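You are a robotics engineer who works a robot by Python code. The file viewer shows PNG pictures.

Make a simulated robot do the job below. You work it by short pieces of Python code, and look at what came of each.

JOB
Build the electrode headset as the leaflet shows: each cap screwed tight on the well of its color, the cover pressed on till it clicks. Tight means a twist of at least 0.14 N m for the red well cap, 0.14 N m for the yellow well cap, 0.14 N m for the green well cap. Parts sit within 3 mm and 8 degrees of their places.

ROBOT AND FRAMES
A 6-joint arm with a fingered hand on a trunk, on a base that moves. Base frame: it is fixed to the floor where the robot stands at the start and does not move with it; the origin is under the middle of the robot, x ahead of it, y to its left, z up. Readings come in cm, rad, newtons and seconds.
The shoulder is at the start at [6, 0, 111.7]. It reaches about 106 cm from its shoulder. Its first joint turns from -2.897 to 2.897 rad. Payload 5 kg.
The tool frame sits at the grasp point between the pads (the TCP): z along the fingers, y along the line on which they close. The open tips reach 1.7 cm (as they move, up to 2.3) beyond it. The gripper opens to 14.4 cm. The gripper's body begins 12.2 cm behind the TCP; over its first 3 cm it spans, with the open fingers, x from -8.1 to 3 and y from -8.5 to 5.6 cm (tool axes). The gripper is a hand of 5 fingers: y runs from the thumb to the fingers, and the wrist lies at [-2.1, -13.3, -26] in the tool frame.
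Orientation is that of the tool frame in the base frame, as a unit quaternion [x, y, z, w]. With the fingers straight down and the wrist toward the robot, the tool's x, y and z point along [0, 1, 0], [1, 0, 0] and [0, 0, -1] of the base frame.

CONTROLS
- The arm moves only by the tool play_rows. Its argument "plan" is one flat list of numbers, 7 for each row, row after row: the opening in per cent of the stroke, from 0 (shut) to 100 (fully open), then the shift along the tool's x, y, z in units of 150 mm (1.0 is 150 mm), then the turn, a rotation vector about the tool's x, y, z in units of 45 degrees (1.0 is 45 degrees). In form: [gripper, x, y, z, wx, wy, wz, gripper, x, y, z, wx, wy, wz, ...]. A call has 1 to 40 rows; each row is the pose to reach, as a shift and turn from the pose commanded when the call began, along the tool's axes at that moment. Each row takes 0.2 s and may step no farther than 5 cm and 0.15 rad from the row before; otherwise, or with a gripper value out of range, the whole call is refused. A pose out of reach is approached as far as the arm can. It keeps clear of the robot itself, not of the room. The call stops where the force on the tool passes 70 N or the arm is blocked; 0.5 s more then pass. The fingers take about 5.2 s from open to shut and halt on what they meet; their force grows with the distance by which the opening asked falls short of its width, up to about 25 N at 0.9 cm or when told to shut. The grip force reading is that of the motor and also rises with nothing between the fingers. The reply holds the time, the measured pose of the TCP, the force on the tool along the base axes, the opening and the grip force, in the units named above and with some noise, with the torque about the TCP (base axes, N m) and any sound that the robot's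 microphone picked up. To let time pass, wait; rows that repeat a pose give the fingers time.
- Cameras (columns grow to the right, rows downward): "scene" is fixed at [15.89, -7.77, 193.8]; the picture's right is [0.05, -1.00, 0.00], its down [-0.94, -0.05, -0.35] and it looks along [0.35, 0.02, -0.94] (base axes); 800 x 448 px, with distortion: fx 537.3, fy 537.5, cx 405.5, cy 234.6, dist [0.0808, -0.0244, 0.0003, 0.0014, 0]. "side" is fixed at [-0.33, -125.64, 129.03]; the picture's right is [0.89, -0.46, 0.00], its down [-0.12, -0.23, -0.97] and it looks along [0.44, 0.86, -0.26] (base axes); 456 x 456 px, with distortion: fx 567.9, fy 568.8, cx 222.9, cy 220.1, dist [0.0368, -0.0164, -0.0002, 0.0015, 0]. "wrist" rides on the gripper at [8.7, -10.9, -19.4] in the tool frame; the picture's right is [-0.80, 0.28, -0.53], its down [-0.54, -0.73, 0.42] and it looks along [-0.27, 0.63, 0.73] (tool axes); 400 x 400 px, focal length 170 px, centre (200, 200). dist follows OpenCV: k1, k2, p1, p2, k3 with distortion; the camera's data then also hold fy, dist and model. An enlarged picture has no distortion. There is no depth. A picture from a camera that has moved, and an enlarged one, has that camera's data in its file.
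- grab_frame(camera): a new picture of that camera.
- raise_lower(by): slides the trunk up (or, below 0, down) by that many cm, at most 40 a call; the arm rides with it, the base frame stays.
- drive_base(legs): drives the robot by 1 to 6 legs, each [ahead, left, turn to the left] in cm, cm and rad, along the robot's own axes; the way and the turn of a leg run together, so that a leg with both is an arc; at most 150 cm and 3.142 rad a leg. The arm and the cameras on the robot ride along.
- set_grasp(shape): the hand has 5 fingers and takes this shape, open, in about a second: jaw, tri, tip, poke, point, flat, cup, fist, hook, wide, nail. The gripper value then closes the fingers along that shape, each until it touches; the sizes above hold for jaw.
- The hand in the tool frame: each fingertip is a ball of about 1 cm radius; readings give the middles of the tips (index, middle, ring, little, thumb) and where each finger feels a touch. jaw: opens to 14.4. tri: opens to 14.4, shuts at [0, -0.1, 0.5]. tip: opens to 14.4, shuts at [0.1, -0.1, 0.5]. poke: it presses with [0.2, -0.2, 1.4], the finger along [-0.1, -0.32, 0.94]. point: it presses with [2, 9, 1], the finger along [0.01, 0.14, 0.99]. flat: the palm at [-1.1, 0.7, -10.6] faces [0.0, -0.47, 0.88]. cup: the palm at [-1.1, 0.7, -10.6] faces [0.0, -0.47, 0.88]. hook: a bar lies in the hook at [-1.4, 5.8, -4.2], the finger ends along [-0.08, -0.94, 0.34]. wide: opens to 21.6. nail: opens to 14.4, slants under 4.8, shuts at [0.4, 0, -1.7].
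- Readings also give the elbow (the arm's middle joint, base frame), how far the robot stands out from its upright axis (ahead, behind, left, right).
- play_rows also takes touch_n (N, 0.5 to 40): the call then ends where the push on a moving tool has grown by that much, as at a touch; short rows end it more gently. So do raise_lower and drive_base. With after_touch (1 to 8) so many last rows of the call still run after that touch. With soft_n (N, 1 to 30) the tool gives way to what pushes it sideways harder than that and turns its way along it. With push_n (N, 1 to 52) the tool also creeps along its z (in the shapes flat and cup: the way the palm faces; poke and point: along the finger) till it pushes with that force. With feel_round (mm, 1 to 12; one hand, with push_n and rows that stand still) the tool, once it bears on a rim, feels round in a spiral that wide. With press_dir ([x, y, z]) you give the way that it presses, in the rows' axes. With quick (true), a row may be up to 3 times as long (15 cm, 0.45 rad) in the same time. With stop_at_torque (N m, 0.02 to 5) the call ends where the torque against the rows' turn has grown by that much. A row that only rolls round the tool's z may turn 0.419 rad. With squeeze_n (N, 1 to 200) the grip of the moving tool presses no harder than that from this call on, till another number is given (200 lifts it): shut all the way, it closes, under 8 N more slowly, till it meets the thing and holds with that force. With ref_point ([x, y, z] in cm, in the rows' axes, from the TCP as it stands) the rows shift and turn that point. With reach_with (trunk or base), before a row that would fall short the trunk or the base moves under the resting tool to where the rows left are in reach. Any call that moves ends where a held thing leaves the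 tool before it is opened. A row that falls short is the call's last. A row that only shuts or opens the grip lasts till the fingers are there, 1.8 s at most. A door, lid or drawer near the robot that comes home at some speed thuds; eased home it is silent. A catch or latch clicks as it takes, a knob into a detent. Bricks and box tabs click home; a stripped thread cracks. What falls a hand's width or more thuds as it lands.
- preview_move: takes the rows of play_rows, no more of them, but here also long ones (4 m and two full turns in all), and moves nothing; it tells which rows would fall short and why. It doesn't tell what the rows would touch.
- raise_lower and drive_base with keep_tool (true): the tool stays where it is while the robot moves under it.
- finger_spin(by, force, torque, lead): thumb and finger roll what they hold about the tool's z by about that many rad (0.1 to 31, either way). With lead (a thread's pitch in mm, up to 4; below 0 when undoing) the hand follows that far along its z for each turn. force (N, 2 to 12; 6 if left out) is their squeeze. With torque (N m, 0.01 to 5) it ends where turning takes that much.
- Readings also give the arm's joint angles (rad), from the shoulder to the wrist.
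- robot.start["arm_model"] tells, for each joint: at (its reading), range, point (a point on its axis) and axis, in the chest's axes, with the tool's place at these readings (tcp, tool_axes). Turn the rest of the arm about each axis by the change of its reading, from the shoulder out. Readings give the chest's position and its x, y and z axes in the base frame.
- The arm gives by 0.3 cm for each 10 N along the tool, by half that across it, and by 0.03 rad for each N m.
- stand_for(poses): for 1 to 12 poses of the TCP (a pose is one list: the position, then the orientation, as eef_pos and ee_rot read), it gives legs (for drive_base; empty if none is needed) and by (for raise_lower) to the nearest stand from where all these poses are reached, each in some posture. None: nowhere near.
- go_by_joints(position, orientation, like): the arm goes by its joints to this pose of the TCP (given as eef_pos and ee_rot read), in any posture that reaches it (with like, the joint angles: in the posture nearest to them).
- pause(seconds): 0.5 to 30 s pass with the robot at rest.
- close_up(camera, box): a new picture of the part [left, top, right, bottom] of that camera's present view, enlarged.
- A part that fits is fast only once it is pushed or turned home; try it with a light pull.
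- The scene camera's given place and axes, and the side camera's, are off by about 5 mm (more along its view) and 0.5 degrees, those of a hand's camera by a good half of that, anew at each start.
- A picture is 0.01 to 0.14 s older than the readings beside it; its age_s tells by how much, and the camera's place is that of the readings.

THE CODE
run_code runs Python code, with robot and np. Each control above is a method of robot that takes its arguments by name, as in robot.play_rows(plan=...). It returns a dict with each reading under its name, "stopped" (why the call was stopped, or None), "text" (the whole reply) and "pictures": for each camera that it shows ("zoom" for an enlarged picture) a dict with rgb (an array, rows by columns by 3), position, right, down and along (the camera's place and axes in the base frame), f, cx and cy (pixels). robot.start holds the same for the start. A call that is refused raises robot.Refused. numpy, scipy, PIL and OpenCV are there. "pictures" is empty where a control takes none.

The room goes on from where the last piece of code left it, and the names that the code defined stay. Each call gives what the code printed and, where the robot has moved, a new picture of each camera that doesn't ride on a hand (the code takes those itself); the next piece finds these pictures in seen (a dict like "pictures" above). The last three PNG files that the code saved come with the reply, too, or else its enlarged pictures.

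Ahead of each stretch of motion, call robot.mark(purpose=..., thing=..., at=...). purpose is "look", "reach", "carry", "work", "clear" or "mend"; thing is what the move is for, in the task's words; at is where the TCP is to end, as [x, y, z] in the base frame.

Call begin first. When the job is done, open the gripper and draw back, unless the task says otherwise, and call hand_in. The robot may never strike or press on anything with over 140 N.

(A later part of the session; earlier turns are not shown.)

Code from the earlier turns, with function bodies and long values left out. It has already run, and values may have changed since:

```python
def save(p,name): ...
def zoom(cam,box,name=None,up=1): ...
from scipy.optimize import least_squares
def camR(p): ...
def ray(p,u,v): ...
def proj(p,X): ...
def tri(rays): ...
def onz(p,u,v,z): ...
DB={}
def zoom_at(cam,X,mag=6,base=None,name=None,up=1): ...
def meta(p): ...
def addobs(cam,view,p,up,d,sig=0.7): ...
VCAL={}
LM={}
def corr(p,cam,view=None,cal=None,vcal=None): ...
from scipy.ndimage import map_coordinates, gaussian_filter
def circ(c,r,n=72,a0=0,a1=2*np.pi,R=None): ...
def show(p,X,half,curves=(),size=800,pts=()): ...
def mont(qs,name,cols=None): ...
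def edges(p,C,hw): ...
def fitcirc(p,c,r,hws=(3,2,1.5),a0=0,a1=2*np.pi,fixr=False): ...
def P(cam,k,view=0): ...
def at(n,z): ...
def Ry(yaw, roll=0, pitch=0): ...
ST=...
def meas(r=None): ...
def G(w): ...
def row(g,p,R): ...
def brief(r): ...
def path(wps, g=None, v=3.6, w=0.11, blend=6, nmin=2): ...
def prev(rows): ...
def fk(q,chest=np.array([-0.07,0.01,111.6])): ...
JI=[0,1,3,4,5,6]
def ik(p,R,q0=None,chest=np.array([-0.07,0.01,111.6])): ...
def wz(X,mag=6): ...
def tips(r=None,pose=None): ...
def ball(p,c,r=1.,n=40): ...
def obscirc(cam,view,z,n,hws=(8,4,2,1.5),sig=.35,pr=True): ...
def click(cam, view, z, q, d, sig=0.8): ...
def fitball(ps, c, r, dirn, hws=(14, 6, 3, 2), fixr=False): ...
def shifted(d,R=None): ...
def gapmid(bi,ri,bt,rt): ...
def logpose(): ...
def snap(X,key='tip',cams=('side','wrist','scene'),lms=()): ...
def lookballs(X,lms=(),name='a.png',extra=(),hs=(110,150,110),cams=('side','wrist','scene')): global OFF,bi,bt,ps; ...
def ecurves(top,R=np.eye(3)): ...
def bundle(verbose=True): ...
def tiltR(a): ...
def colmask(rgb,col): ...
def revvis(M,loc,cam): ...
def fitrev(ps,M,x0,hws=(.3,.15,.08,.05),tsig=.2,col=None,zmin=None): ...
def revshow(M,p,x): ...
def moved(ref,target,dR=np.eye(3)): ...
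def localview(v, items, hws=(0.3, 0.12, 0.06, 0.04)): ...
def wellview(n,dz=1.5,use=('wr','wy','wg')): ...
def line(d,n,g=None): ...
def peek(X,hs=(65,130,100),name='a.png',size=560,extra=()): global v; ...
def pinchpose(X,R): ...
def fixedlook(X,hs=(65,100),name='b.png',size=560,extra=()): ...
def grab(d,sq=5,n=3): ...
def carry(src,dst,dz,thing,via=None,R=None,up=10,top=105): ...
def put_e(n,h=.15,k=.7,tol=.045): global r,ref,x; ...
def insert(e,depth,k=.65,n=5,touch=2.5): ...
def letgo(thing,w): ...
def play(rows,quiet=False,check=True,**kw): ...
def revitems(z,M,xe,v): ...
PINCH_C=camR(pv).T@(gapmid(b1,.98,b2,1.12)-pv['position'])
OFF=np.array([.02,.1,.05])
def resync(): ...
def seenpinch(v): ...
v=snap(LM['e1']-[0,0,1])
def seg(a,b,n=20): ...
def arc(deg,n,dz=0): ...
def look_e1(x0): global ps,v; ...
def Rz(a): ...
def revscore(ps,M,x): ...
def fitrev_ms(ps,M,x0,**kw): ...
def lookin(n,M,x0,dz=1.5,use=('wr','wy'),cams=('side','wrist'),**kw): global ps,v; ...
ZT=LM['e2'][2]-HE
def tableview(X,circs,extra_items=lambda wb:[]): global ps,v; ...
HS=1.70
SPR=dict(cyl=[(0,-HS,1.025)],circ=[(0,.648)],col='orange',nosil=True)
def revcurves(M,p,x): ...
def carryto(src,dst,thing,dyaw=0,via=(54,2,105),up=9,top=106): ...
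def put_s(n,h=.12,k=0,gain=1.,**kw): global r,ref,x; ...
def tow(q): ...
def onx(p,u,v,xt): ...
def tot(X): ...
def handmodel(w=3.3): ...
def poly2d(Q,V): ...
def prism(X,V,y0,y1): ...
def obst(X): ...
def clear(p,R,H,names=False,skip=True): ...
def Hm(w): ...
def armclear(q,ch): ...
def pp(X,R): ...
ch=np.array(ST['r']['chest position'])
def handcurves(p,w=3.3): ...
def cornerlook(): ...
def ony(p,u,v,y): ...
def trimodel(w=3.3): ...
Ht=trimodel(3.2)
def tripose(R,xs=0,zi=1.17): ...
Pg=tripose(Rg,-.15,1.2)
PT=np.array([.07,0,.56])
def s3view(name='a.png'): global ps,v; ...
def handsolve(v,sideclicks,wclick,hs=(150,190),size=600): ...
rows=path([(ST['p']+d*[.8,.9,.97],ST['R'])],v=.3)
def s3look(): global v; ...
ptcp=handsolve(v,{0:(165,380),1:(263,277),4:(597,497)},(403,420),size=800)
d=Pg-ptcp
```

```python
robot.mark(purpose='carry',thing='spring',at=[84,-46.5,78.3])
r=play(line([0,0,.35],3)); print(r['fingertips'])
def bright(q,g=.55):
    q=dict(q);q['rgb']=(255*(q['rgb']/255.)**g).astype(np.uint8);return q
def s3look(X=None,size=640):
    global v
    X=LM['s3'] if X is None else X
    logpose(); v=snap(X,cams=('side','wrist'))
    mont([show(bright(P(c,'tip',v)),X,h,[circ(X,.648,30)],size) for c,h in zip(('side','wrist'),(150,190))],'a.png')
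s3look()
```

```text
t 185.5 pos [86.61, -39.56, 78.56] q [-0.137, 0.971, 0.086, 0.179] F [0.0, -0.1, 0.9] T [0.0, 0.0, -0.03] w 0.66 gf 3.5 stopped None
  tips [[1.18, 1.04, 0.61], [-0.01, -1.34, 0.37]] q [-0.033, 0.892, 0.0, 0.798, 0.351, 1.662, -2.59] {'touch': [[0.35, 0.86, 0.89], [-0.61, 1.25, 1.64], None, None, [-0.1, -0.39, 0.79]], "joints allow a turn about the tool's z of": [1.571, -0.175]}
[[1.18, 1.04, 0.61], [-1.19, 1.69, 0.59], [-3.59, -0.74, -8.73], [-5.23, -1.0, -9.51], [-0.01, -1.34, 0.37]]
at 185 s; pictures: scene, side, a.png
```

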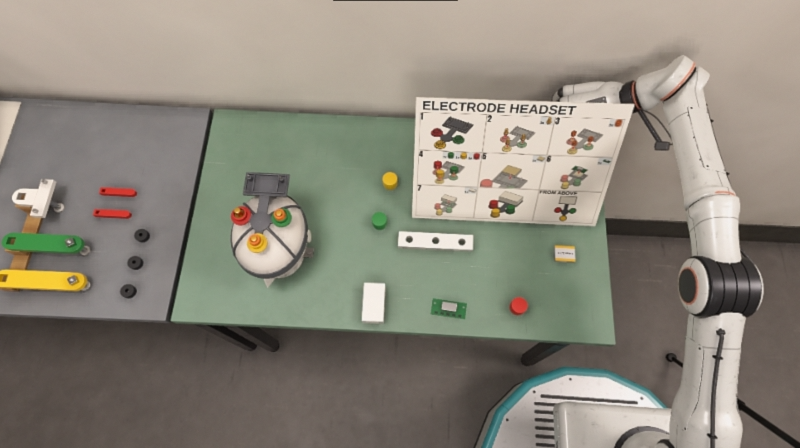

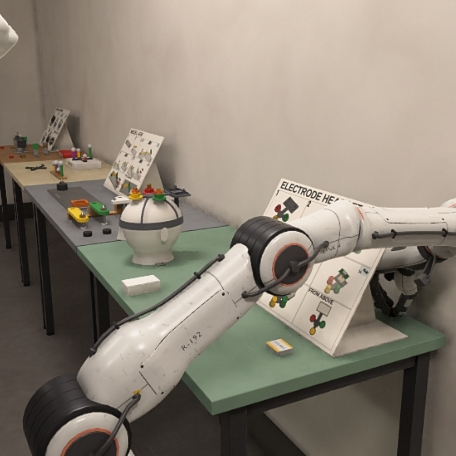

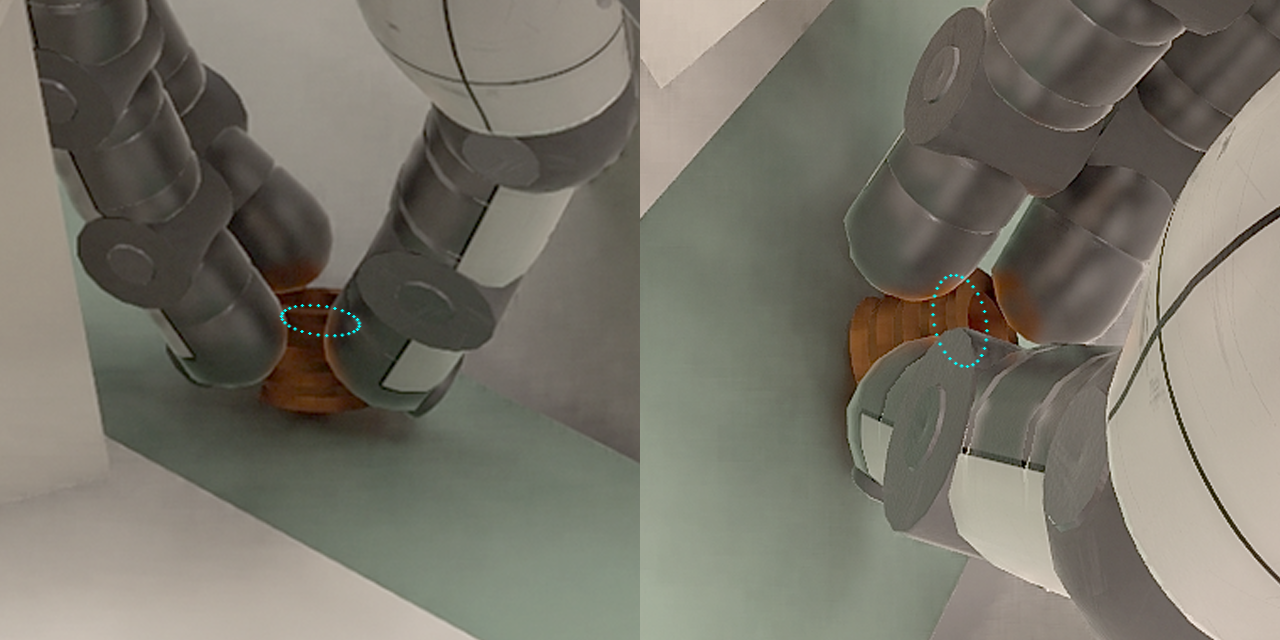

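```python
Ht1=trimodel(1.0)
rows=path([(ST['p']+[-.25,-3.5,0],ST['R'])],v=.35); print([clear(p_+[0,.44,0],R_,Ht1) for g,p_,R_ in rows][::3])
r=play(rows,touch_n=3); print(r['fingertips'])
s3look(LM['s3']+[0,-3,0])
```

```text
[0.43, 0.38, 0.42, 0.67, 0.71]
t 188.6 pos [86.39, -43.14, 78.52] q [-0.137, 0.971, 0.086, 0.179] F [-1.1, 0.3, -0.1] T [-0.03, 0.02, -0.01] w 0.76 gf 4.0 stopped None
  tips [[1.15, 1.03, 0.55], [-0.01, -1.34, 0.37]] q [0.016, 0.881, 0.0, 0.817, 0.333, 1.703, -2.648] {'touch': [[0.42, 0.84, 0.91], [-0.69, 1.25, 1.61], None, None, [-0.19, -0.36, 0.83]], "joints allow a turn about the tool's z of": [1.745, -0.175]}
[[1.15, 1.03, 0.55], [-1.32, 1.57, 0.58], [-3.56, -0.77, -8.8], [-5.11, -1.02, -9.58], [-0.01, -1.34, 0.37]]
at 189 s; pictures: scene, side, a.png
```

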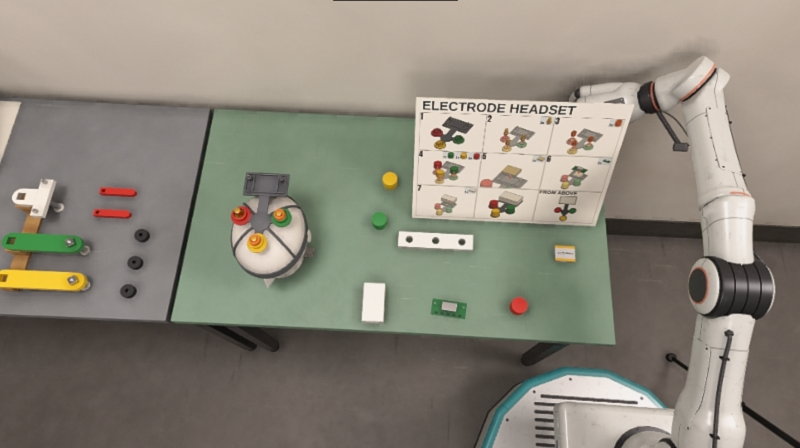

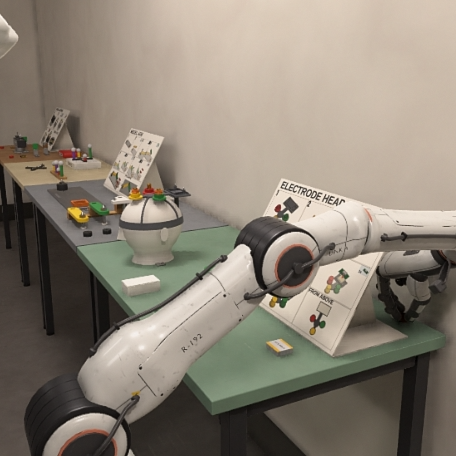

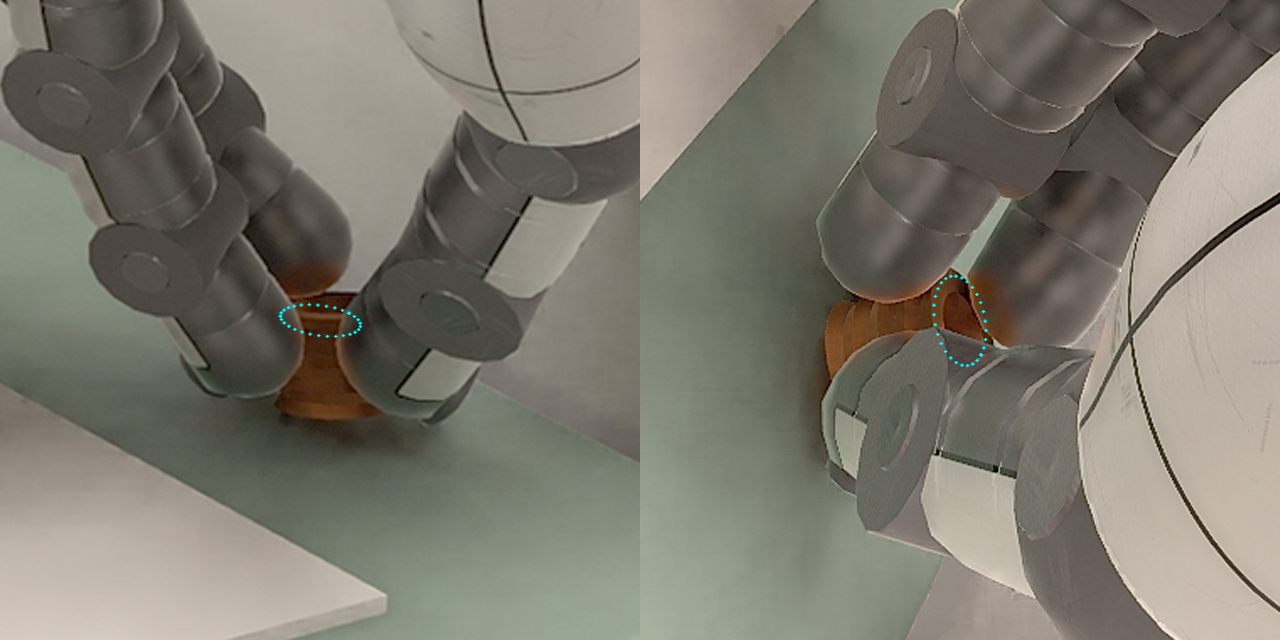

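```python
rows=path([(ST['p']+[-.6,-2.2,0],ST['R']),(ST['p']+[-2.3,-4.0,0],ST['R'])],v=.45); print([clear(p_+[0,.44,0],R_,Ht1,False,False) for g,p_,R_ in rows][::3])
r=play(rows,touch_n=3)
if not r['stopped']:
    p1=ST['p']+[0,0,-.12]
    r=play([(0,p1,ST['R']),(G(4.2),p1,ST['R']),(G(4.2),p1,ST['R'])])
s3look(LM['s3']+[-2.1,-7.3,0])
```

```text
[0.5, 0.5, 0.5, 0.5, 0.34]
t 192.0 pos [83.98, -47.11, 78.72] q [-0.136, 0.971, 0.086, 0.179] F [0.0, -0.8, 0.0] T [0.0, -0.01, 0.01] w 0.85 gf 3.8 stopped None
  tips [[1.22, 0.98, 0.54], [-0.01, -1.34, 0.37]] q [0.075, 0.784, 0.0, 0.983, 0.339, 1.702, -2.737] {'touch': [None, [-0.74, 1.26, 1.59], None, None, [-0.24, -0.4, 0.83]], "joints allow a turn about the tool's z of": [1.745, -0.175]}
t 193.9 pos [83.94, -46.94, 78.61] q [-0.137, 0.97, 0.086, 0.179] F [1.3, 0.2, -0.7] T [-0.01, 0.03, 0.0] w 3.96 gf 0.1 stopped None
  tips [[1.31, 3.13, 0.64], [-0.07, -3.23, 0.53]] q [0.073, 0.784, 0.0, 0.983, 0.34, 1.702, -2.737] {'mean force': [-0.18, 0.1, 0.26], "joints allow a turn about the tool's z of": [1.745, -0.175]}
at 194 s; pictures: scene, side, a.png
```

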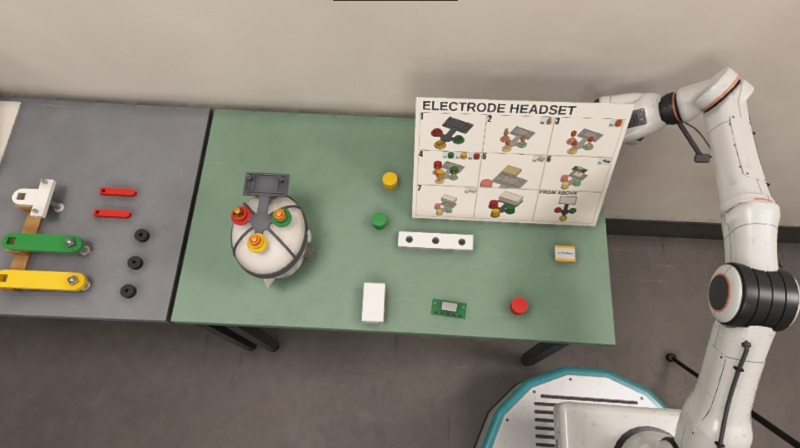

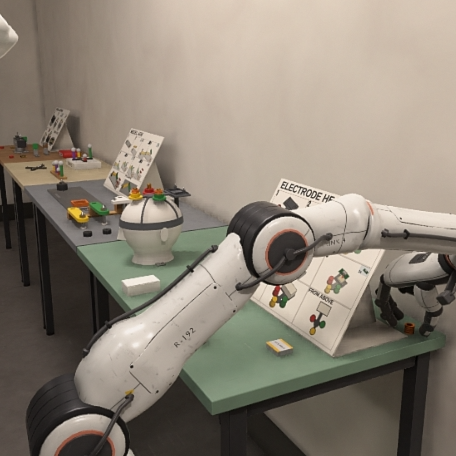

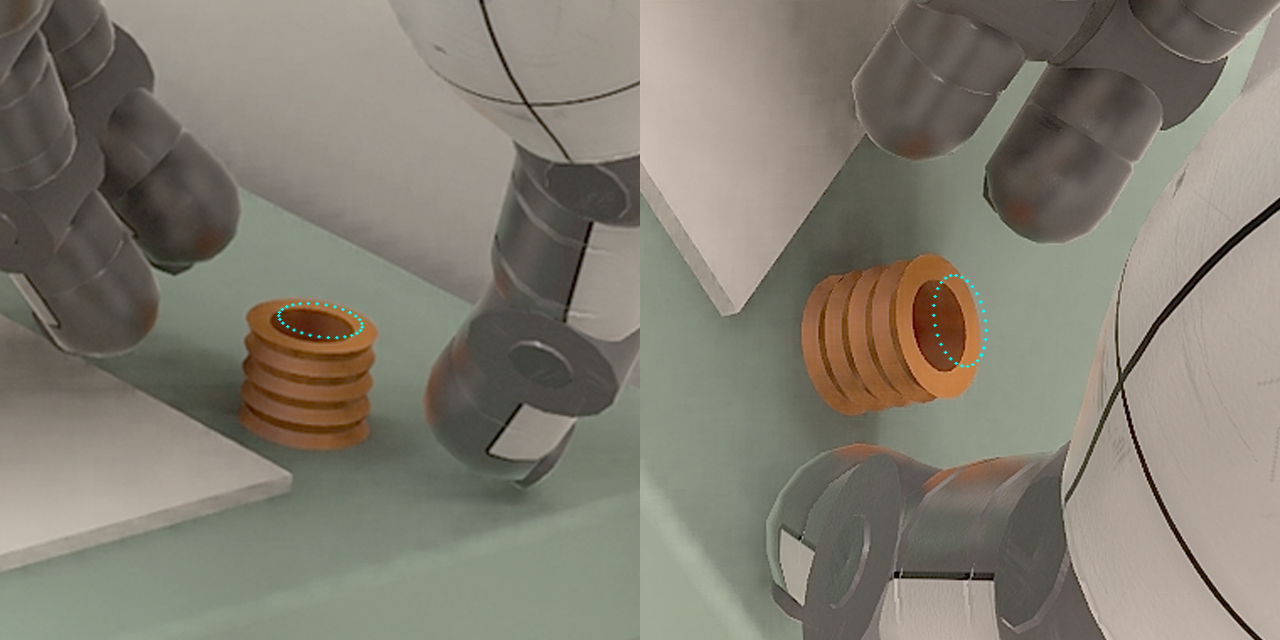

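```python
c,rr,e_,ok=fitcirc(bright(P('side','tip',v)),LM['s3']+[-2.35,-7.35,0],.648,(4,2,1.5)); print(c,rr,e_,ok); LM['s3']=c
Ht=trimodel(3.8)
def tripose(R,xs=0):
    c=np.array([xs,.2,.5]);p_=LM['s3']-R@c;p_[2]=ZT+.04-(R@[0.2,-3.4,1.85])[2];return p_
for yaw in (70,80,90):
    for roll in (-3,-6,-9,-12):
        R=Ry(yaw,roll,-1);p_=tripose(R);print(yaw,roll,clear(p_,R,Ht,True),[round((p_+R@t)[2]-ZT,2) for t in([1.3,1.5,.56],[-1.3,1.5,.56],[0,-1.85,.42])],ik(p_,R,None,ch)[0][JI].round(2))
```

```text
[ 84.539 -46.263  77.711] 0.6469753525536193 0.007224427133284042 1.0
70 -3 {'wall': (-1.34, 'little'), 'leaf': (4.73, 'wrist'), 'wedge': (3.09, 'idx'), 'foot': (3.94, 'thumb'), 'table': (3.57, 'thumb')} [np.float64(1.36), np.float64(1.49), np.float64(1.51)] [ 0.01  0.74  1.01  0.26  1.39 -1.83]
70 -6 {'wall': (-0.72, 'little'), 'leaf': (4.1, 'wrist'), 'wedge': (3.0, 'idx'), 'foot': (3.89, 'thumb'), 'table': (3.56, 'thumb')} [np.float64(1.29), np.float64(1.57), np.float64(1.51)] [-0.    0.69  1.09  0.3   1.31 -1.85]
70 -9 {'wall': (-0.08, 'little'), 'leaf': (3.44, 'palm'), 'wedge': (2.86, 'idx'), 'foot': (3.84, 'thumb'), 'table': (3.53, 'thumb')} [np.float64(1.23), np.float64(1.63), np.float64(1.51)] [-0.01  0.64  1.17  0.33  1.22 -1.86]
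70 -12 {'wall': (0.51, 'little'), 'leaf': (2.79, 'wrist'), 'wedge': (2.4, 'palm'), 'foot': (3.77, 'thumb'), 'table': (3.49, 'thumb')} [np.float64(1.16), np.float64(1.7), np.float64(1.51)] [-0.02  0.6   1.24  0.37  1.14 -1.88]
80 -3 {'wall': (-1.22, 'little'), 'leaf': (5.69, 'palm'), 'wedge': (2.55, 'idx'), 'foot': (4.12, 'idx'), 'table': (3.58, 'thumb')} [np.float64(1.36), np.float64(1.49), np.float64(1.51)] [ 0.01  0.84  0.84  0.19  1.6  -2.02]
80 -6 {'wall': (-0.57, 'little'), 'leaf': (5.03, 'palm'), 'wedge': (2.37, 'idx'), 'foot': (3.99, 'idx'), 'table': (3.57, 'thumb')} [np.float64(1.29), np.float64(1.57), np.float64(1.51)] [ 0.01  0.78  0.95  0.23  1.5  -2.04]
80 -9 {'wall': (0.1, 'little'), 'leaf': (4.39, 'palm'), 'wedge': (2.12, 'idx'), 'foot': (3.85, 'idx'), 'table': (3.54, 'thumb')} [np.float64(1.23), np.float64(1.63), np.float64(1.51)] [ 0.01  0.72  1.04  0.28  1.41 -2.06]
80 -12 {'wall': (0.56, 'little'), 'leaf': (3.79, 'palm'), 'wedge': (1.86, 'idx'), 'foot': (3.71, 'idx'), 'table': (3.5, 'thumb')} [np.float64(1.16), np.float64(1.7), np.float64(1.51)] [ 0.    0.67  1.12  0.32  1.32 -2.08]
90 -3 {'wall': (-0.9, 'little'), 'leaf': (6.47, 'palm'), 'wedge': (1.96, 'idx'), 'foot': (3.97, 'idx'), 'table': (3.59, 'thumb')} [np.float64(1.36), np.float64(1.49), np.float64(1.51)] [ 0.01  0.98  0.6   0.08  1.85 -2.21]
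90 -6 {'wall': (-0.24, 'little'), 'leaf': (5.86, 'palm'), 'wedge': (1.73, 'idx'), 'foot': (3.87, 'idx'), 'table': (3.58, 'thumb')} [np.float64(1.29), np.float64(1.57), np.float64(1.51)] [ 0.01  0.89  0.75  0.14  1.73 -2.22]
90 -9 {'wall': (0.35, 'little'), 'leaf': (5.27, 'palm'), 'wedge': (1.5, 'idx'), 'foot': (3.76, 'idx'), 'table': (3.55, 'thumb')} [np.float64(1.23), np.float64(1.63), np.float64(1.51)] [ 0.01  0.82  0.87  0.2   1.62 -2.24]
90 -12 {'wall': (0.76, 'little'), 'leaf': (4.72, 'palm'), 'wedge': (1.28, 'idx'), 'foot': (3.64, 'idx'), 'table': (3.52, 'thumb')} [np.float64(1.16), np.float64(1.7), np.float64(1.51)] [ 0.01  0.76  0.97  0.25  1.53 -2.26]
at 194 s; pictures: none, as the robot has not moved
```

```python
Rg=Ry(93,-10,0);Pg=tripose(Rg);print(Pg,clear(Pg,Rg,Ht,True),[round((Pg+Rg@t)[2]-ZT,2) for t in([1.3,1.5,.56],[-1.3,1.5,.56],[0,-1.85,.42])])
def localview(v,items,hws=(.3,.12,.06,.04),x0=None):
    x0=np.zeros(6) if x0 is None else np.array(x0,float); x=x0.copy()
    ms=[colmask(z['rgb'],c) for z,C,c in items]
    for hw in hws:
        E=[]
        for (z,C,c),m in zip(items,ms):
            p=corr(z,'wrist',v,vcal={v:x});e,nrm,ok=edges(p,C,max(1.5,hw*p['f']/np.linalg.norm(C.mean(0)-p['position'])))
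            a=map_coordinates(m,(e+2*nrm)[:,::-1].T,order=1);b=map_coordinates(m,(e-2*nrm)[:,::-1].T,order=1)
            E.append((e,nrm,ok&(np.maximum(a,b)>.6)&(e>2).all(1)&(e<397).all(1)))
        f=lambda x:np.concatenate([((proj(corr(meta(z),'wrist',v,vcal={v:x}),C)-e)*nrm).sum(1)[ok] for (z,C,c),(e,nrm,ok) in zip(items,E)]+[(x-x0)/np.array([.1]*3+[.0025]*3)*.25]*16)
        x=least_squares(f,x,loss='cauchy',f_scale=max(.4,hw*8),x_scale=[.1]*3+[.0025]*3).x
    VCAL[v]=x; print('view',x[:3],np.degrees(x[3:]),[int(k[2].sum()) for k in E],round(np.median(abs(f(x)[:-96])),2))
def s3tcp():
    global v
    logpose(); v=snap(LM['s3'],cams=('side','wrist')); z=bright(DB[('wrist',v,'tip')])
    localview(v,revitems(z,SPR,np.r_[LM['s3'],0,0],v),hws=(.2,.1,.06,.04),x0=np.r_[camR(z).T@[.02,.42,-.2],0,0,0])
    pin=seenpinch(v);mR=meas()[1];p_=pin-mR@PT;T=np.array(ST['r']['fingertips'])
    mont([show(bright(p),LM['s3'],h,revshow(SPR,p,np.r_[LM['s3'],0,0])+[ball(p,p_+mR@T[i],rr) for i,rr in((0,.98),(1,.98),(4,1.12))],640,pts=[pin]) for p,h in zip([P(c,'tip',v) for c in('side','wrist')],(150,190))],'a.png');return p_
ptcp=s3tcp();print(ptcp,ptcp-meas()[0])
robot.mark(purpose='reach',thing='spring',at=list(Pg))
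rows=path([(ST['p']+Pg-ptcp+[0,0,.12],Rg)],v=.5,w=.05,g=G(3.7))
r=play(rows+[rows[-1]],touch_n=3)
ptcp=s3tcp();print('to go',Pg-ptcp)
```

```text
[ 84.463 -46.468  77.907] {'wall': (0.58, 'little'), 'leaf': (5.22, 'palm'), 'wedge': (1.22, 'idx'), 'foot': (3.58, 'idx'), 'table': (3.56, 'thumb')} [np.float64(1.12), np.float64(1.57), np.float64(1.48)]
view [ 0.116 -0.214 -0.039] [ 0.039  0.067 -0.032] [60, 21, 60] 0.14
[ 83.837 -46.859  78.595] [-0.103  0.081 -0.015]
t 195.9 pos [84.44, -46.97, 78.22] q [-0.074, 0.989, 0.039, 0.125] F [0.0, 0.0, 0.6] T [-0.01, -0.01, -0.02] w 3.78 gf 0.0 stopped stopped in row 7: the force on the tool changed by as much as was asked; the commanded pose now lies on the row's line, as far along as the tool got
  tips [[1.16, 2.86, 0.47], [-0.01, -2.9, 0.37]] q [0.035, 0.808, 0.0, 0.908, 0.25, 1.667, -2.478] {"joints allow a turn about the tool's z of": [1.396, -0.349], 'stopped in row 7': "the force on the tool changed by as much as was asked; the commanded pose now lies on the row's line, as far along as the tool got"}
view [-0.042 -0.13   0.121] [-0.041 -0.04   0.016] [52, 27, 60] 0.17
to go [ 0.175  0.215 -0.371]
at 196 s; pictures: scene, side, a.png
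```

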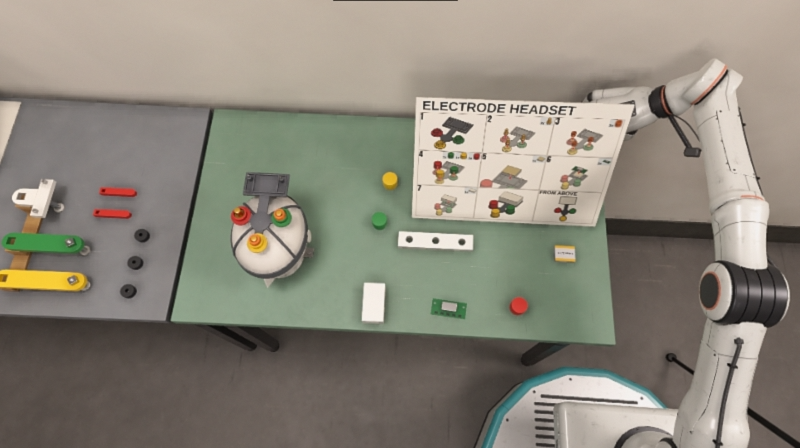

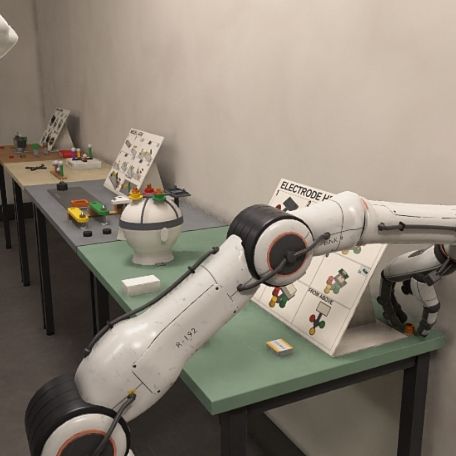

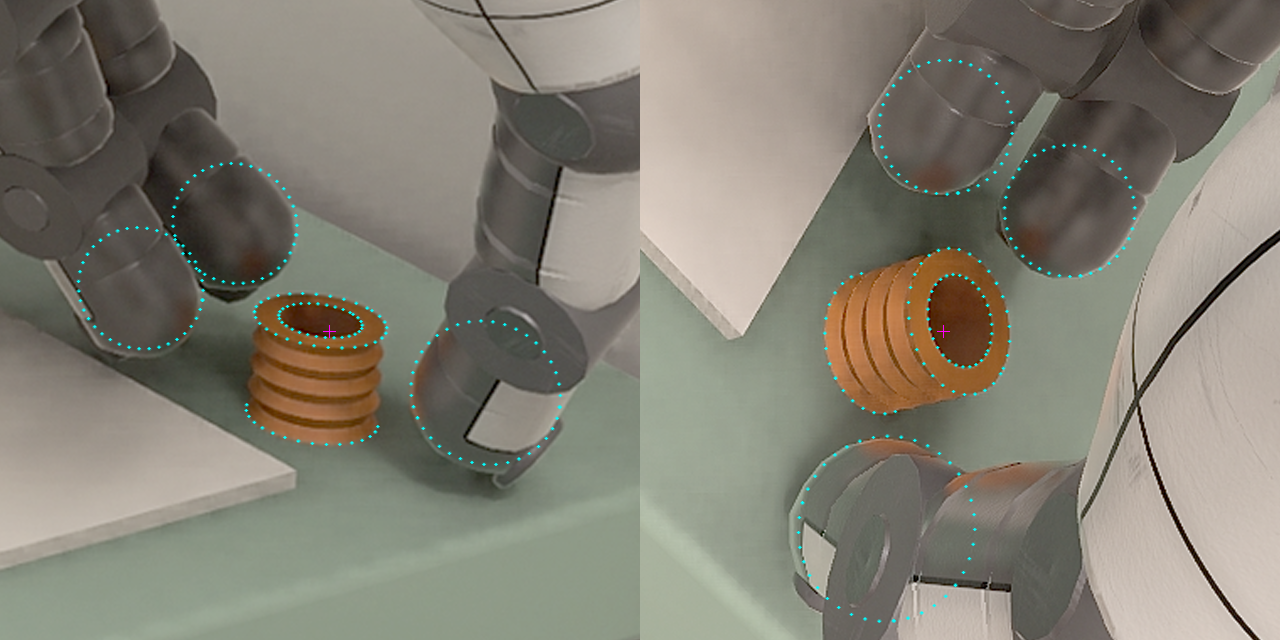

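```python
d=Pg-ptcp
rows=path([(ST['p']+d*[1,1,0],Rg),(ST['p']+d+[0,0,.04],Rg)],v=.2,w=.02,blend=.1)
r=play(rows+[rows[-1]],touch_n=3)
ptcp=s3tcp();print('to go',Pg-ptcp)
```

```text
t 199.7 pos [84.6, -46.67, 78.02] q [-0.024, 0.996, 0.002, 0.088] F [1.3, -0.4, 1.7] T [0.05, 0.02, -0.02] w 3.61 gf 0.0 stopped stopped in row 14: the force on the tool changed by as much as was asked; the commanded pose now lies on the row's line, as far along as the tool got
  tips [[1.26, 2.76, 0.56], [-0.01, -2.9, 0.37]] q [0.003, 0.822, 0.0, 0.86, 0.178, 1.644, -2.288] {'touch': [[1.9, 2.82, 1.8], None, None, None, None], "joints allow a turn about the tool's z of": [1.222, -0.175], 'stopped in row 14': "the force on the tool changed by as much as was asked; the commanded pose now lies on the row's line, as far along as the tool got"}
view [ 0.058 -0.185  0.209] [-0.04   0.035 -0.008] [56, 26, 60] 0.17
to go [ 0.061 -0.138 -0.199]
at 200 s; pictures: scene, side, a.png
```

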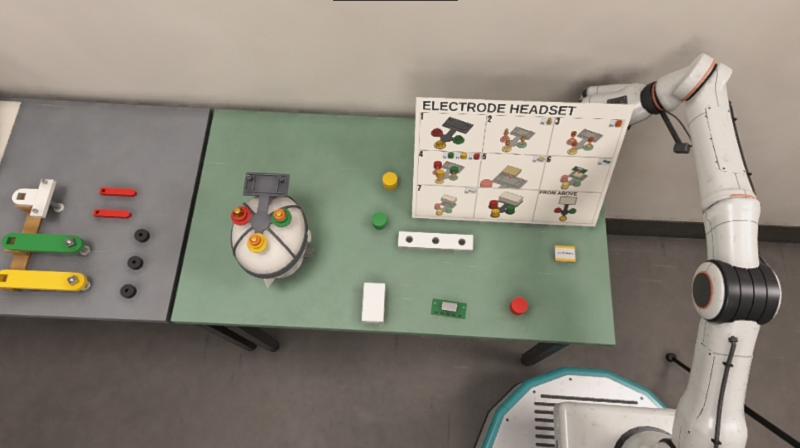

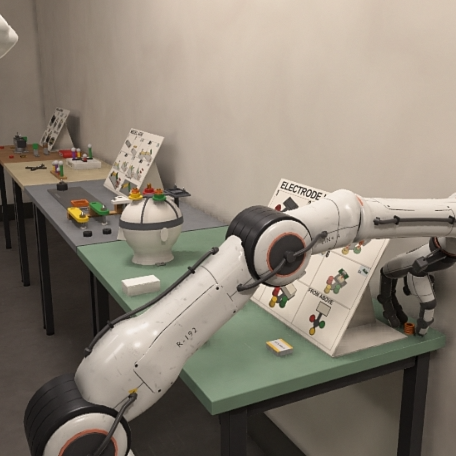

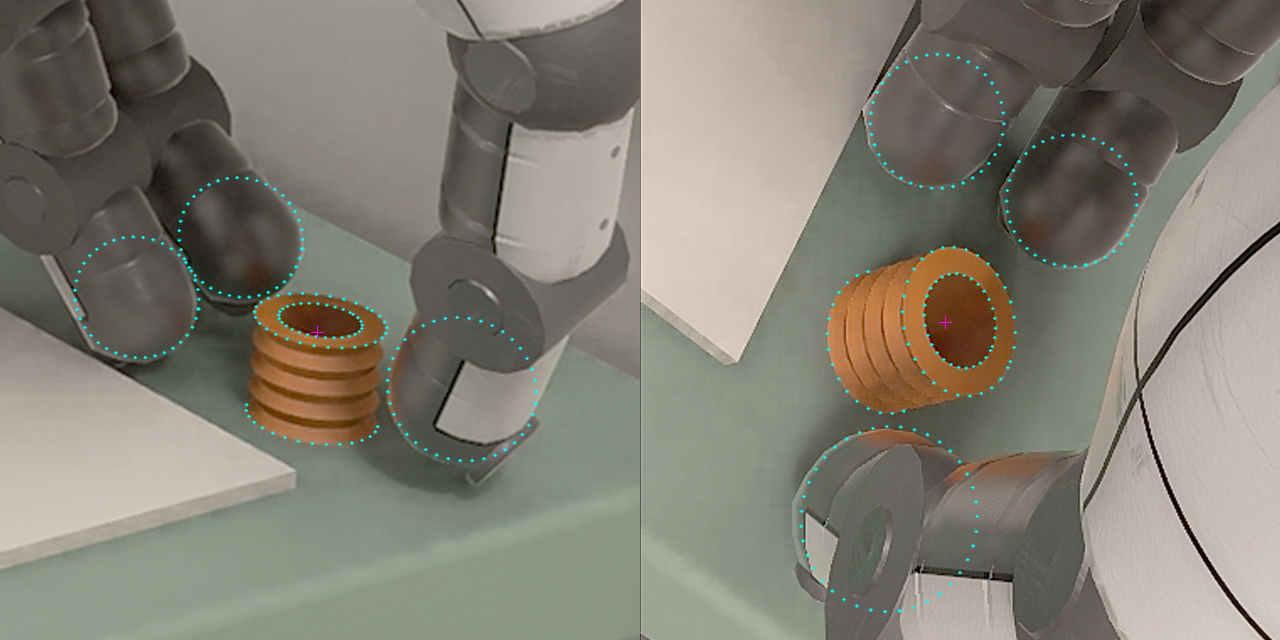

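```python
Rn=Ry(93,-9.3,-3.2);nail=np.array([1.9,2.82,1.8])
p1=ST['p']+ST['R']@nail-Rn@nail+[.1,-.06,.1]
rows=path([(p1,Rn)],v=.3,w=.03)
r=play(rows+[rows[-1]])
ptcp=s3tcp();print('spring in tool',meas()[1].T@(LM['s3']-[0,0,.2]-ptcp),[round((ptcp+Rn@t)[2]-ZT,2) for t in([1.3,1.5,.56],[-1.3,1.5,.56],[0,-1.85,.42])])
```

```text
t 201.4 pos [84.55, -46.73, 77.96] q [-0.023, 0.996, 0.029, 0.081] F [-0.8, 1.3, 3.3] T [-0.1, 0.0, -0.03] w 3.49 gf 0.2 stopped None
  tips [[1.28, 2.92, 0.6], [-0.04, -2.91, 0.46]] q [0.026, 0.85, 0.0, 0.833, 0.211, 1.686, -2.316] {'touch': [None, None, None, None, [0.45, -3.33, 1.79]], "joints allow a turn about the tool's z of": [1.222, -0.175]}
view [ 0.013 -0.22   0.042] [-0.006 -0.014 -0.003] [51, 27, 60] 0.17
spring in tool [0.035 0.24  0.569] [np.float64(1.38), np.float64(1.8), np.float64(1.54)]
at 201 s; pictures: scene, side, a.png
```

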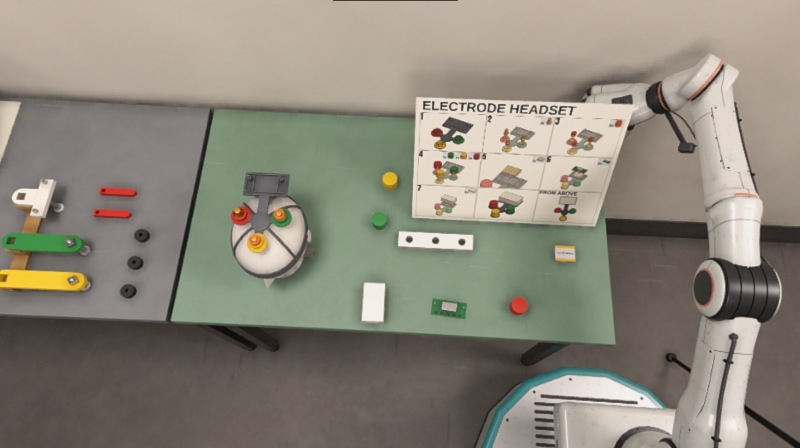

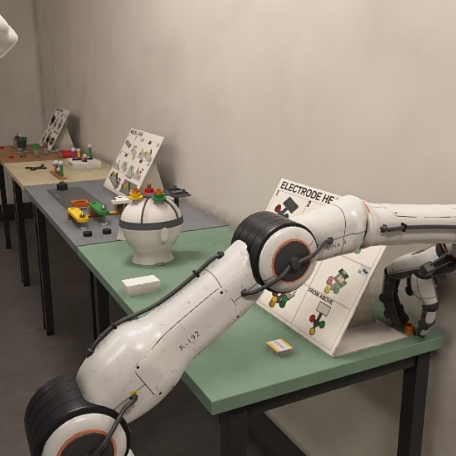

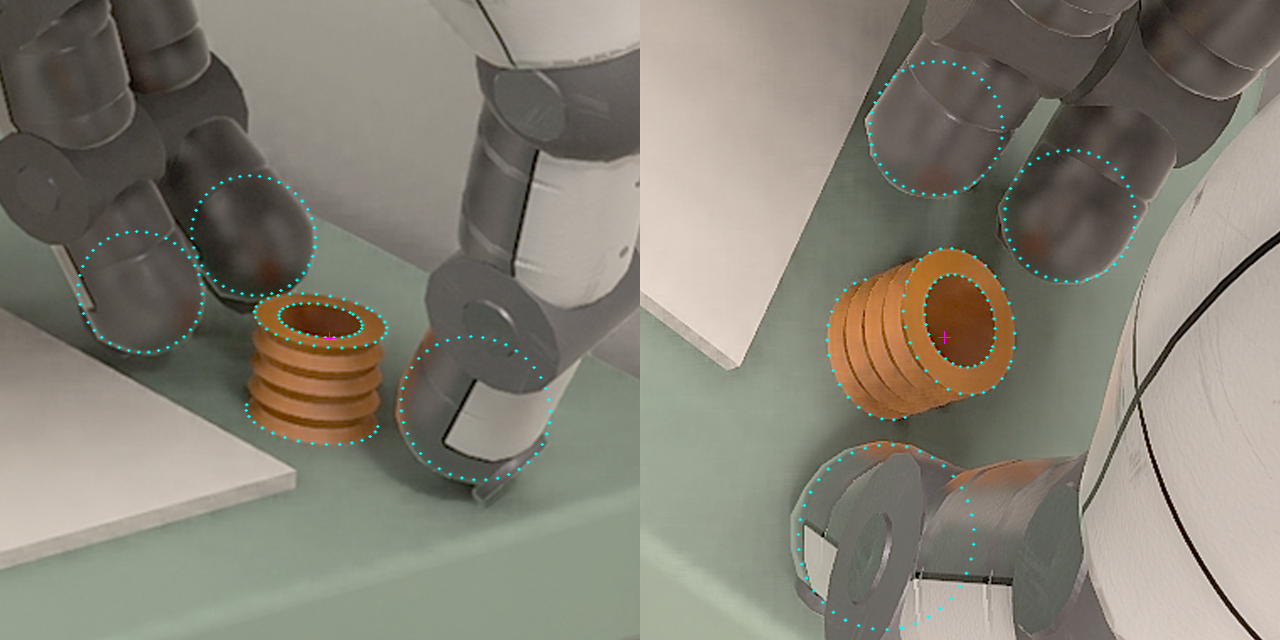

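```python
p1=ST['p']+[0,0,.08]
r=play([(ST['g'],p1,ST['R'])]+[(0,p1,ST['R'])]*6,squeeze_n=4); print(r['fingertips'])
s3look()
```

```text
t 204.3 pos [84.62, -46.73, 77.91] q [-0.022, 0.996, 0.03, 0.081] F [-0.4, -0.5, 1.3] T [0.01, 0.02, 0.04] w 0.92 gf 3.7 stopped None
  tips [[1.35, 1.13, 0.56], [0.05, -1.99, 0.43]] q [0.026, 0.852, 0.0, 0.834, 0.213, 1.688, -2.318] {'mean force': [-0.21, -0.29, 2.15], 'touch': [[1.08, 0.8, 1.06], [-0.77, 0.68, 0.4], None, None, [-0.08, -1.08, 0.44]], "joints allow a turn about the tool's z of": [1.222, -0.175]}
[[1.35, 1.13, 0.56], [-1.28, 1.48, 0.54], [-3.47, -0.75, -8.87], [-5.22, -0.85, -9.54], [0.05, -1.99, 0.43]]
at 204 s; pictures: scene, side, a.png
```

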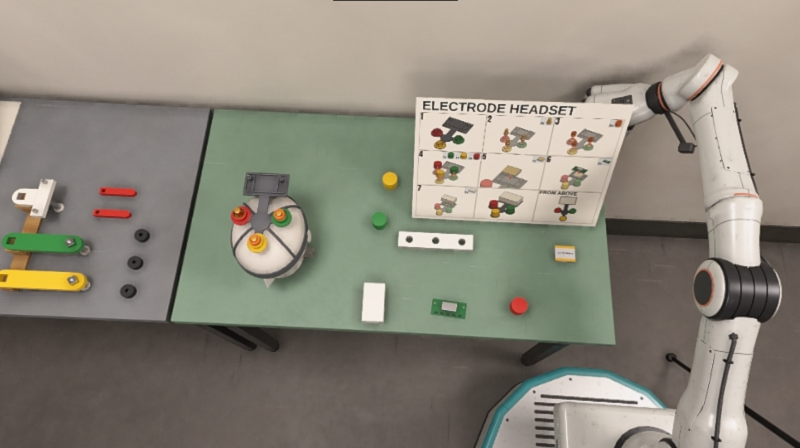

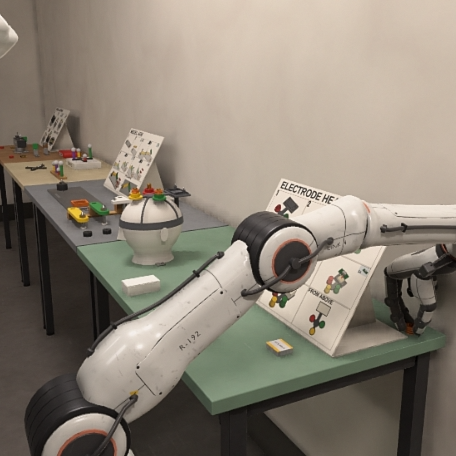

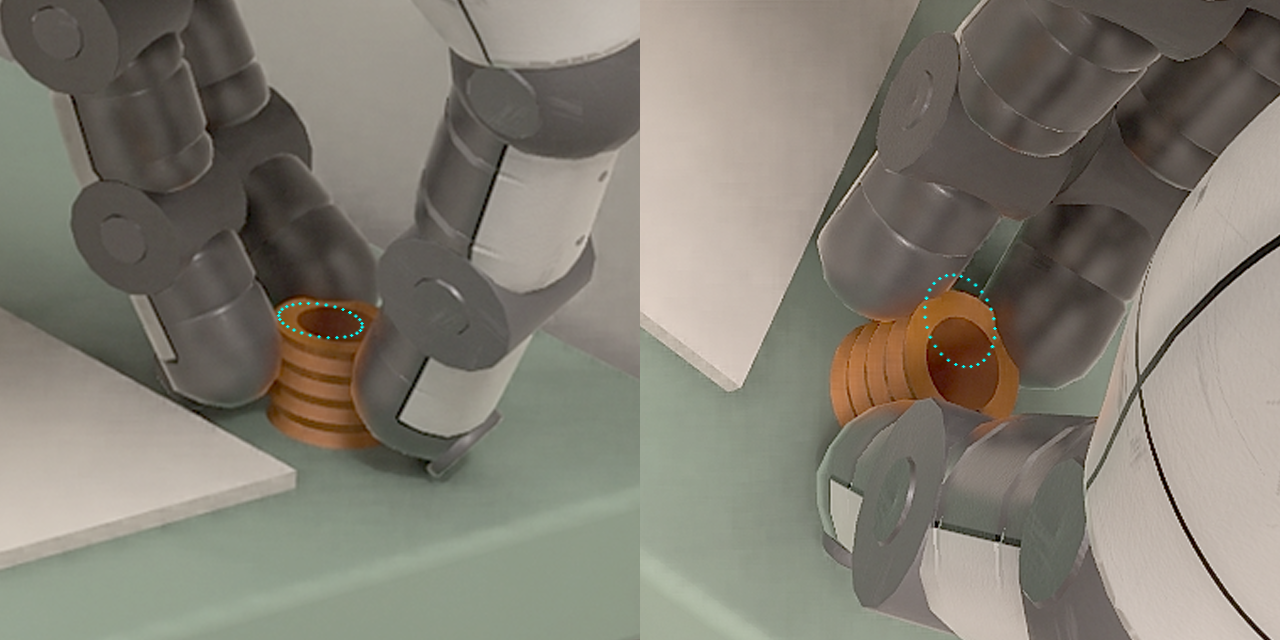

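```python
robot.mark(purpose='carry',thing='spring',at=list(LM['wr']+[0,0,2]))
r=play(path([(ST['p']+[-.3,0,2.2],ST['R'])],v=.7)+[(0,ST['p']+[-.3,0,2.2],ST['R'])]*2); print(r['fingertips'])
s3look(LM['s3']+[-.3,-.3,2.2])
```

```text
t 206.2 pos [84.27, -46.73, 80.12] q [-0.022, 0.996, 0.029, 0.081] F [0.2, -0.6, -0.1] T [0.0, -0.01, 0.01] w 0.91 gf 3.2 stopped None
  tips [[1.35, 1.13, 0.56], [0.05, -1.99, 0.43]] q [0.028, 0.834, 0.0, 0.808, 0.19, 1.73, -2.311] {'mean force': [0.21, -0.19, 0.29], 'touch': [[0.64, 0.58, 0.77], [-0.78, 0.67, 0.51], None, None, [-0.18, -1.09, 0.58]], "joints allow a turn about the tool's z of": [1.222, -0.175]}
[[1.35, 1.13, 0.56], [-1.3, 1.39, 0.63], [-3.47, -0.83, -8.64], [-5.22, -1.07, -9.47], [0.05, -1.99, 0.43]]
at 206 s; pictures: scene, side, a.png
```

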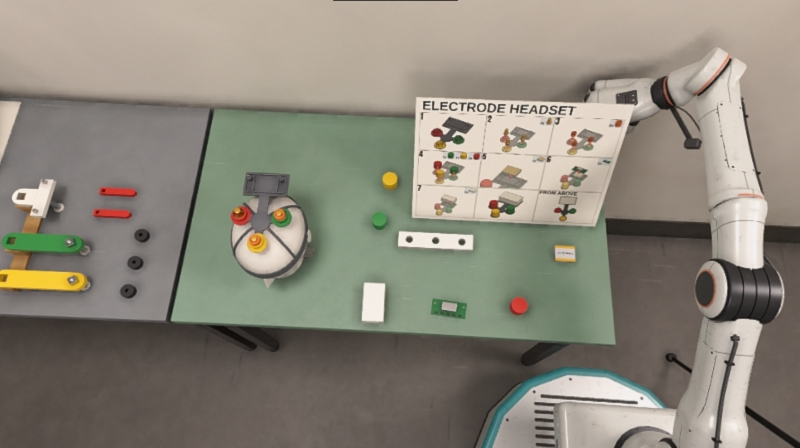

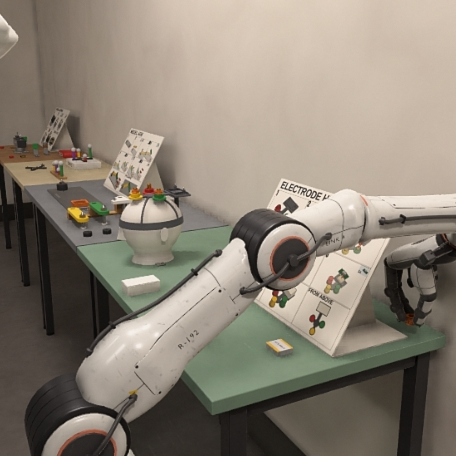

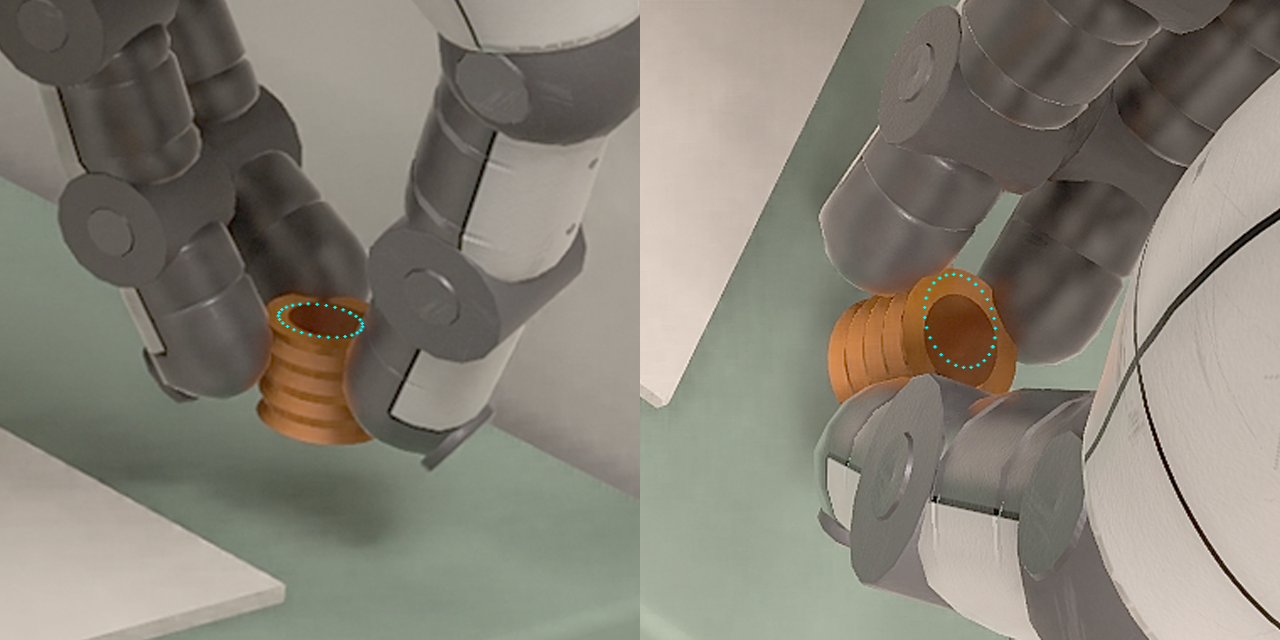

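```python
resync(); src=ST['p']+ST['R']@np.array([-.1,0,.35])
rows=path([moved(src,[80,-54,84],Rz(-10)),moved(src,[69,-56,97],Rz(-50)),moved(src,[62,-45,106],Rz(-93))],v=2.6,w=.09,blend=7)
print(len(rows),[clear(p_,R_,Ht1,False,False) for g,p_,R_ in rows])
assert min(clear(p_,R_,Ht1,False,False) for g,p_,R_ in rows[3:])>1.2
r=play(rows)
if not r['stopped'] and 'touch' in r:
    r=robot.drive_base(legs=[[-10,74,0]]); ST['r']=r; brief(r); print(r['robot x, y, heading']); resync()
```

```text
24 [0.98, 1.5, 2.32, 2.1, 1.19, 0.72, 0.83, 0.87, 0.89, 1.21, 1.84, 2.51, 3.35, 4.2, 5.0, 5.75, 6.54, 7.46, 8.49, 9.66, 10.79, 11.61, 12.12, 12.31]
Traceback (most recent call last):
  File "code89", line 5, in <module>
    assert min(clear(p_,R_,Ht1,False,False) for g,p_,R_ in rows[3:])>1.2
           ^^^^^^^^^^^^^^^^^^^^^^^^^^^^^^^^^^^^^^^^^^^^^^^^^^^^^^^^^^^^^
AssertionError
at 206 s; pictures: none, as the robot has not moved
```

```python
rows=path([moved(src,[81,-57,83],Rz(-6)),moved(src,[69,-58,97],Rz(-45)),moved(src,[62,-45,106],Rz(-93))],v=2.6,w=.09,blend=7)
cl=[clear(p_,R_,Ht1,False,False) for g,p_,R_ in rows];print(len(rows),cl)
assert min(cl[3:])>2
r=play(rows)
if not r['stopped'] and 'touch' in r:
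    r=robot.drive_base(legs=[[-10,74,0]]); ST['r']=r; brief(r); print(r['robot x, y, heading']); resync()
```

```text
25 [0.91, 1.26, 1.81, 2.53, 3.37, 3.55, 3.66, 3.77, 3.57, 3.48, 3.74, 4.1, 4.64, 5.21, 5.73, 6.16, 6.56, 7.17, 7.94, 8.84, 9.87, 10.91, 11.66, 12.13, 12.31]
t 212.3 pos [62.31, -45.25, 106.33] q [0.705, 0.704, -0.038, 0.075] F [-0.2, 0.2, -0.2] T [-0.05, 0.01, -0.02] w 0.8 gf 4.2 stopped None
  tips [[1.15, 1.14, 0.61], [-0.1, -1.93, 0.51]] q [-0.438, -0.134, 0.0, 1.494, -0.831, 1.422, 0.01] {'touch': [[0.6, 0.63, 0.72], [-0.85, 0.72, 0.53], None, None, [-0.12, -1.12, 0.49]], "joints allow a turn about the tool's z of": [1.396, -1.745]}
t 216.4 pos [53.93, 26.84, 106.25] q [0.714, 0.695, -0.04, 0.074] F [0.2, -1.1, 0.1] T [0.02, -0.01, 0.03] w 0.8 gf 3.6 stopped None
  tips [[1.15, 1.14, 0.61], [-0.1, -1.93, 0.51]] q [-0.438, -0.134, 0.0, 1.494, -0.833, 1.422, 0.01] {'touch': [[0.6, 0.68, 0.71], [-0.82, 0.71, 0.54], None, None, [-0.1, -1.08, 0.48]]}
[-2.13, 14.04, -0.027]
at 216 s; pictures: scene, side
```

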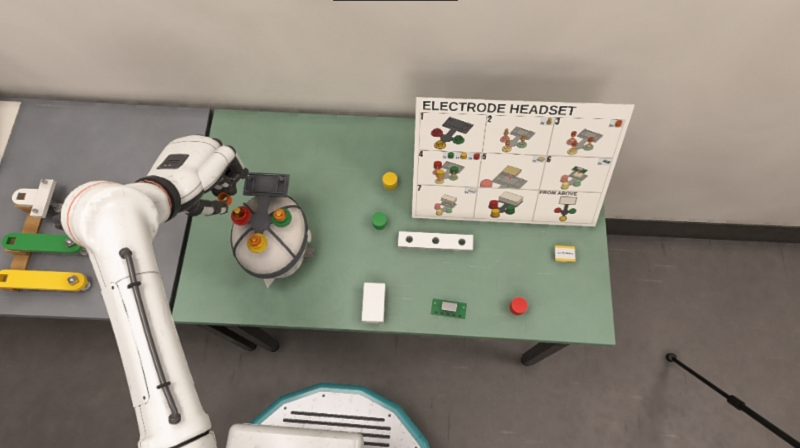

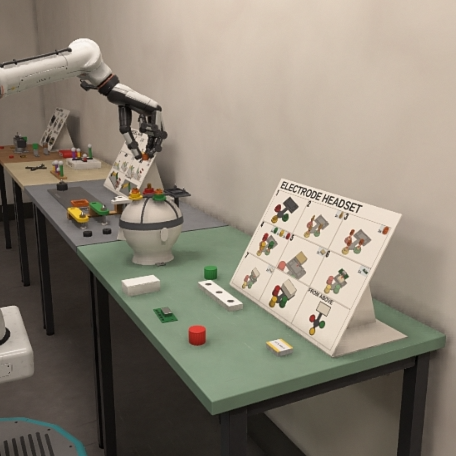

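```python
src=meas()[0]+OFF+ST['R']@np.array([-.15,-.1,.35])
rows=path([moved(src,LM['topwr']+[0,0,HS+.7])],v=1.5)
r=play(rows+[rows[-1]])
x=lookin('wr',SPR,np.r_[LM['topwr']+[0,0,HS+.7],0,0],2.0,cams=('side','wrist','scene')); ref=x[:3]-HS*tiltR(x[3:])[:,2]; print(ref-LM['topwr'])
```

```text
t 218.4 pos [55.1, 27.39, 100.19] q [0.714, 0.695, -0.039, 0.075] F [0.1, -0.2, 0.5] T [0.02, 0.01, -0.01] w 0.8 gf 4.1 stopped None
  tips [[1.15, 1.14, 0.61], [-0.1, -1.93, 0.51]] q [-0.44, -0.14, 0.0, 1.655, -0.803, 1.25, 0.143] {'touch': [[0.68, 0.6, 0.65], [-0.82, 0.69, 0.53], None, None, [-0.05, -1.08, 0.53]], "joints allow a turn about the tool's z of": [1.571, -2.094]}
view [ 0.067  0.032 -0.102] [-0.066  0.082  0.07 ] [58, 57] 0.22
rev [54.808 27.452 99.943] tilt [-0.014 -0.102] [98, 96, 108] 0.21
[-0.051  0.078  0.838]
at 218 s; pictures: scene, side, a.png
```

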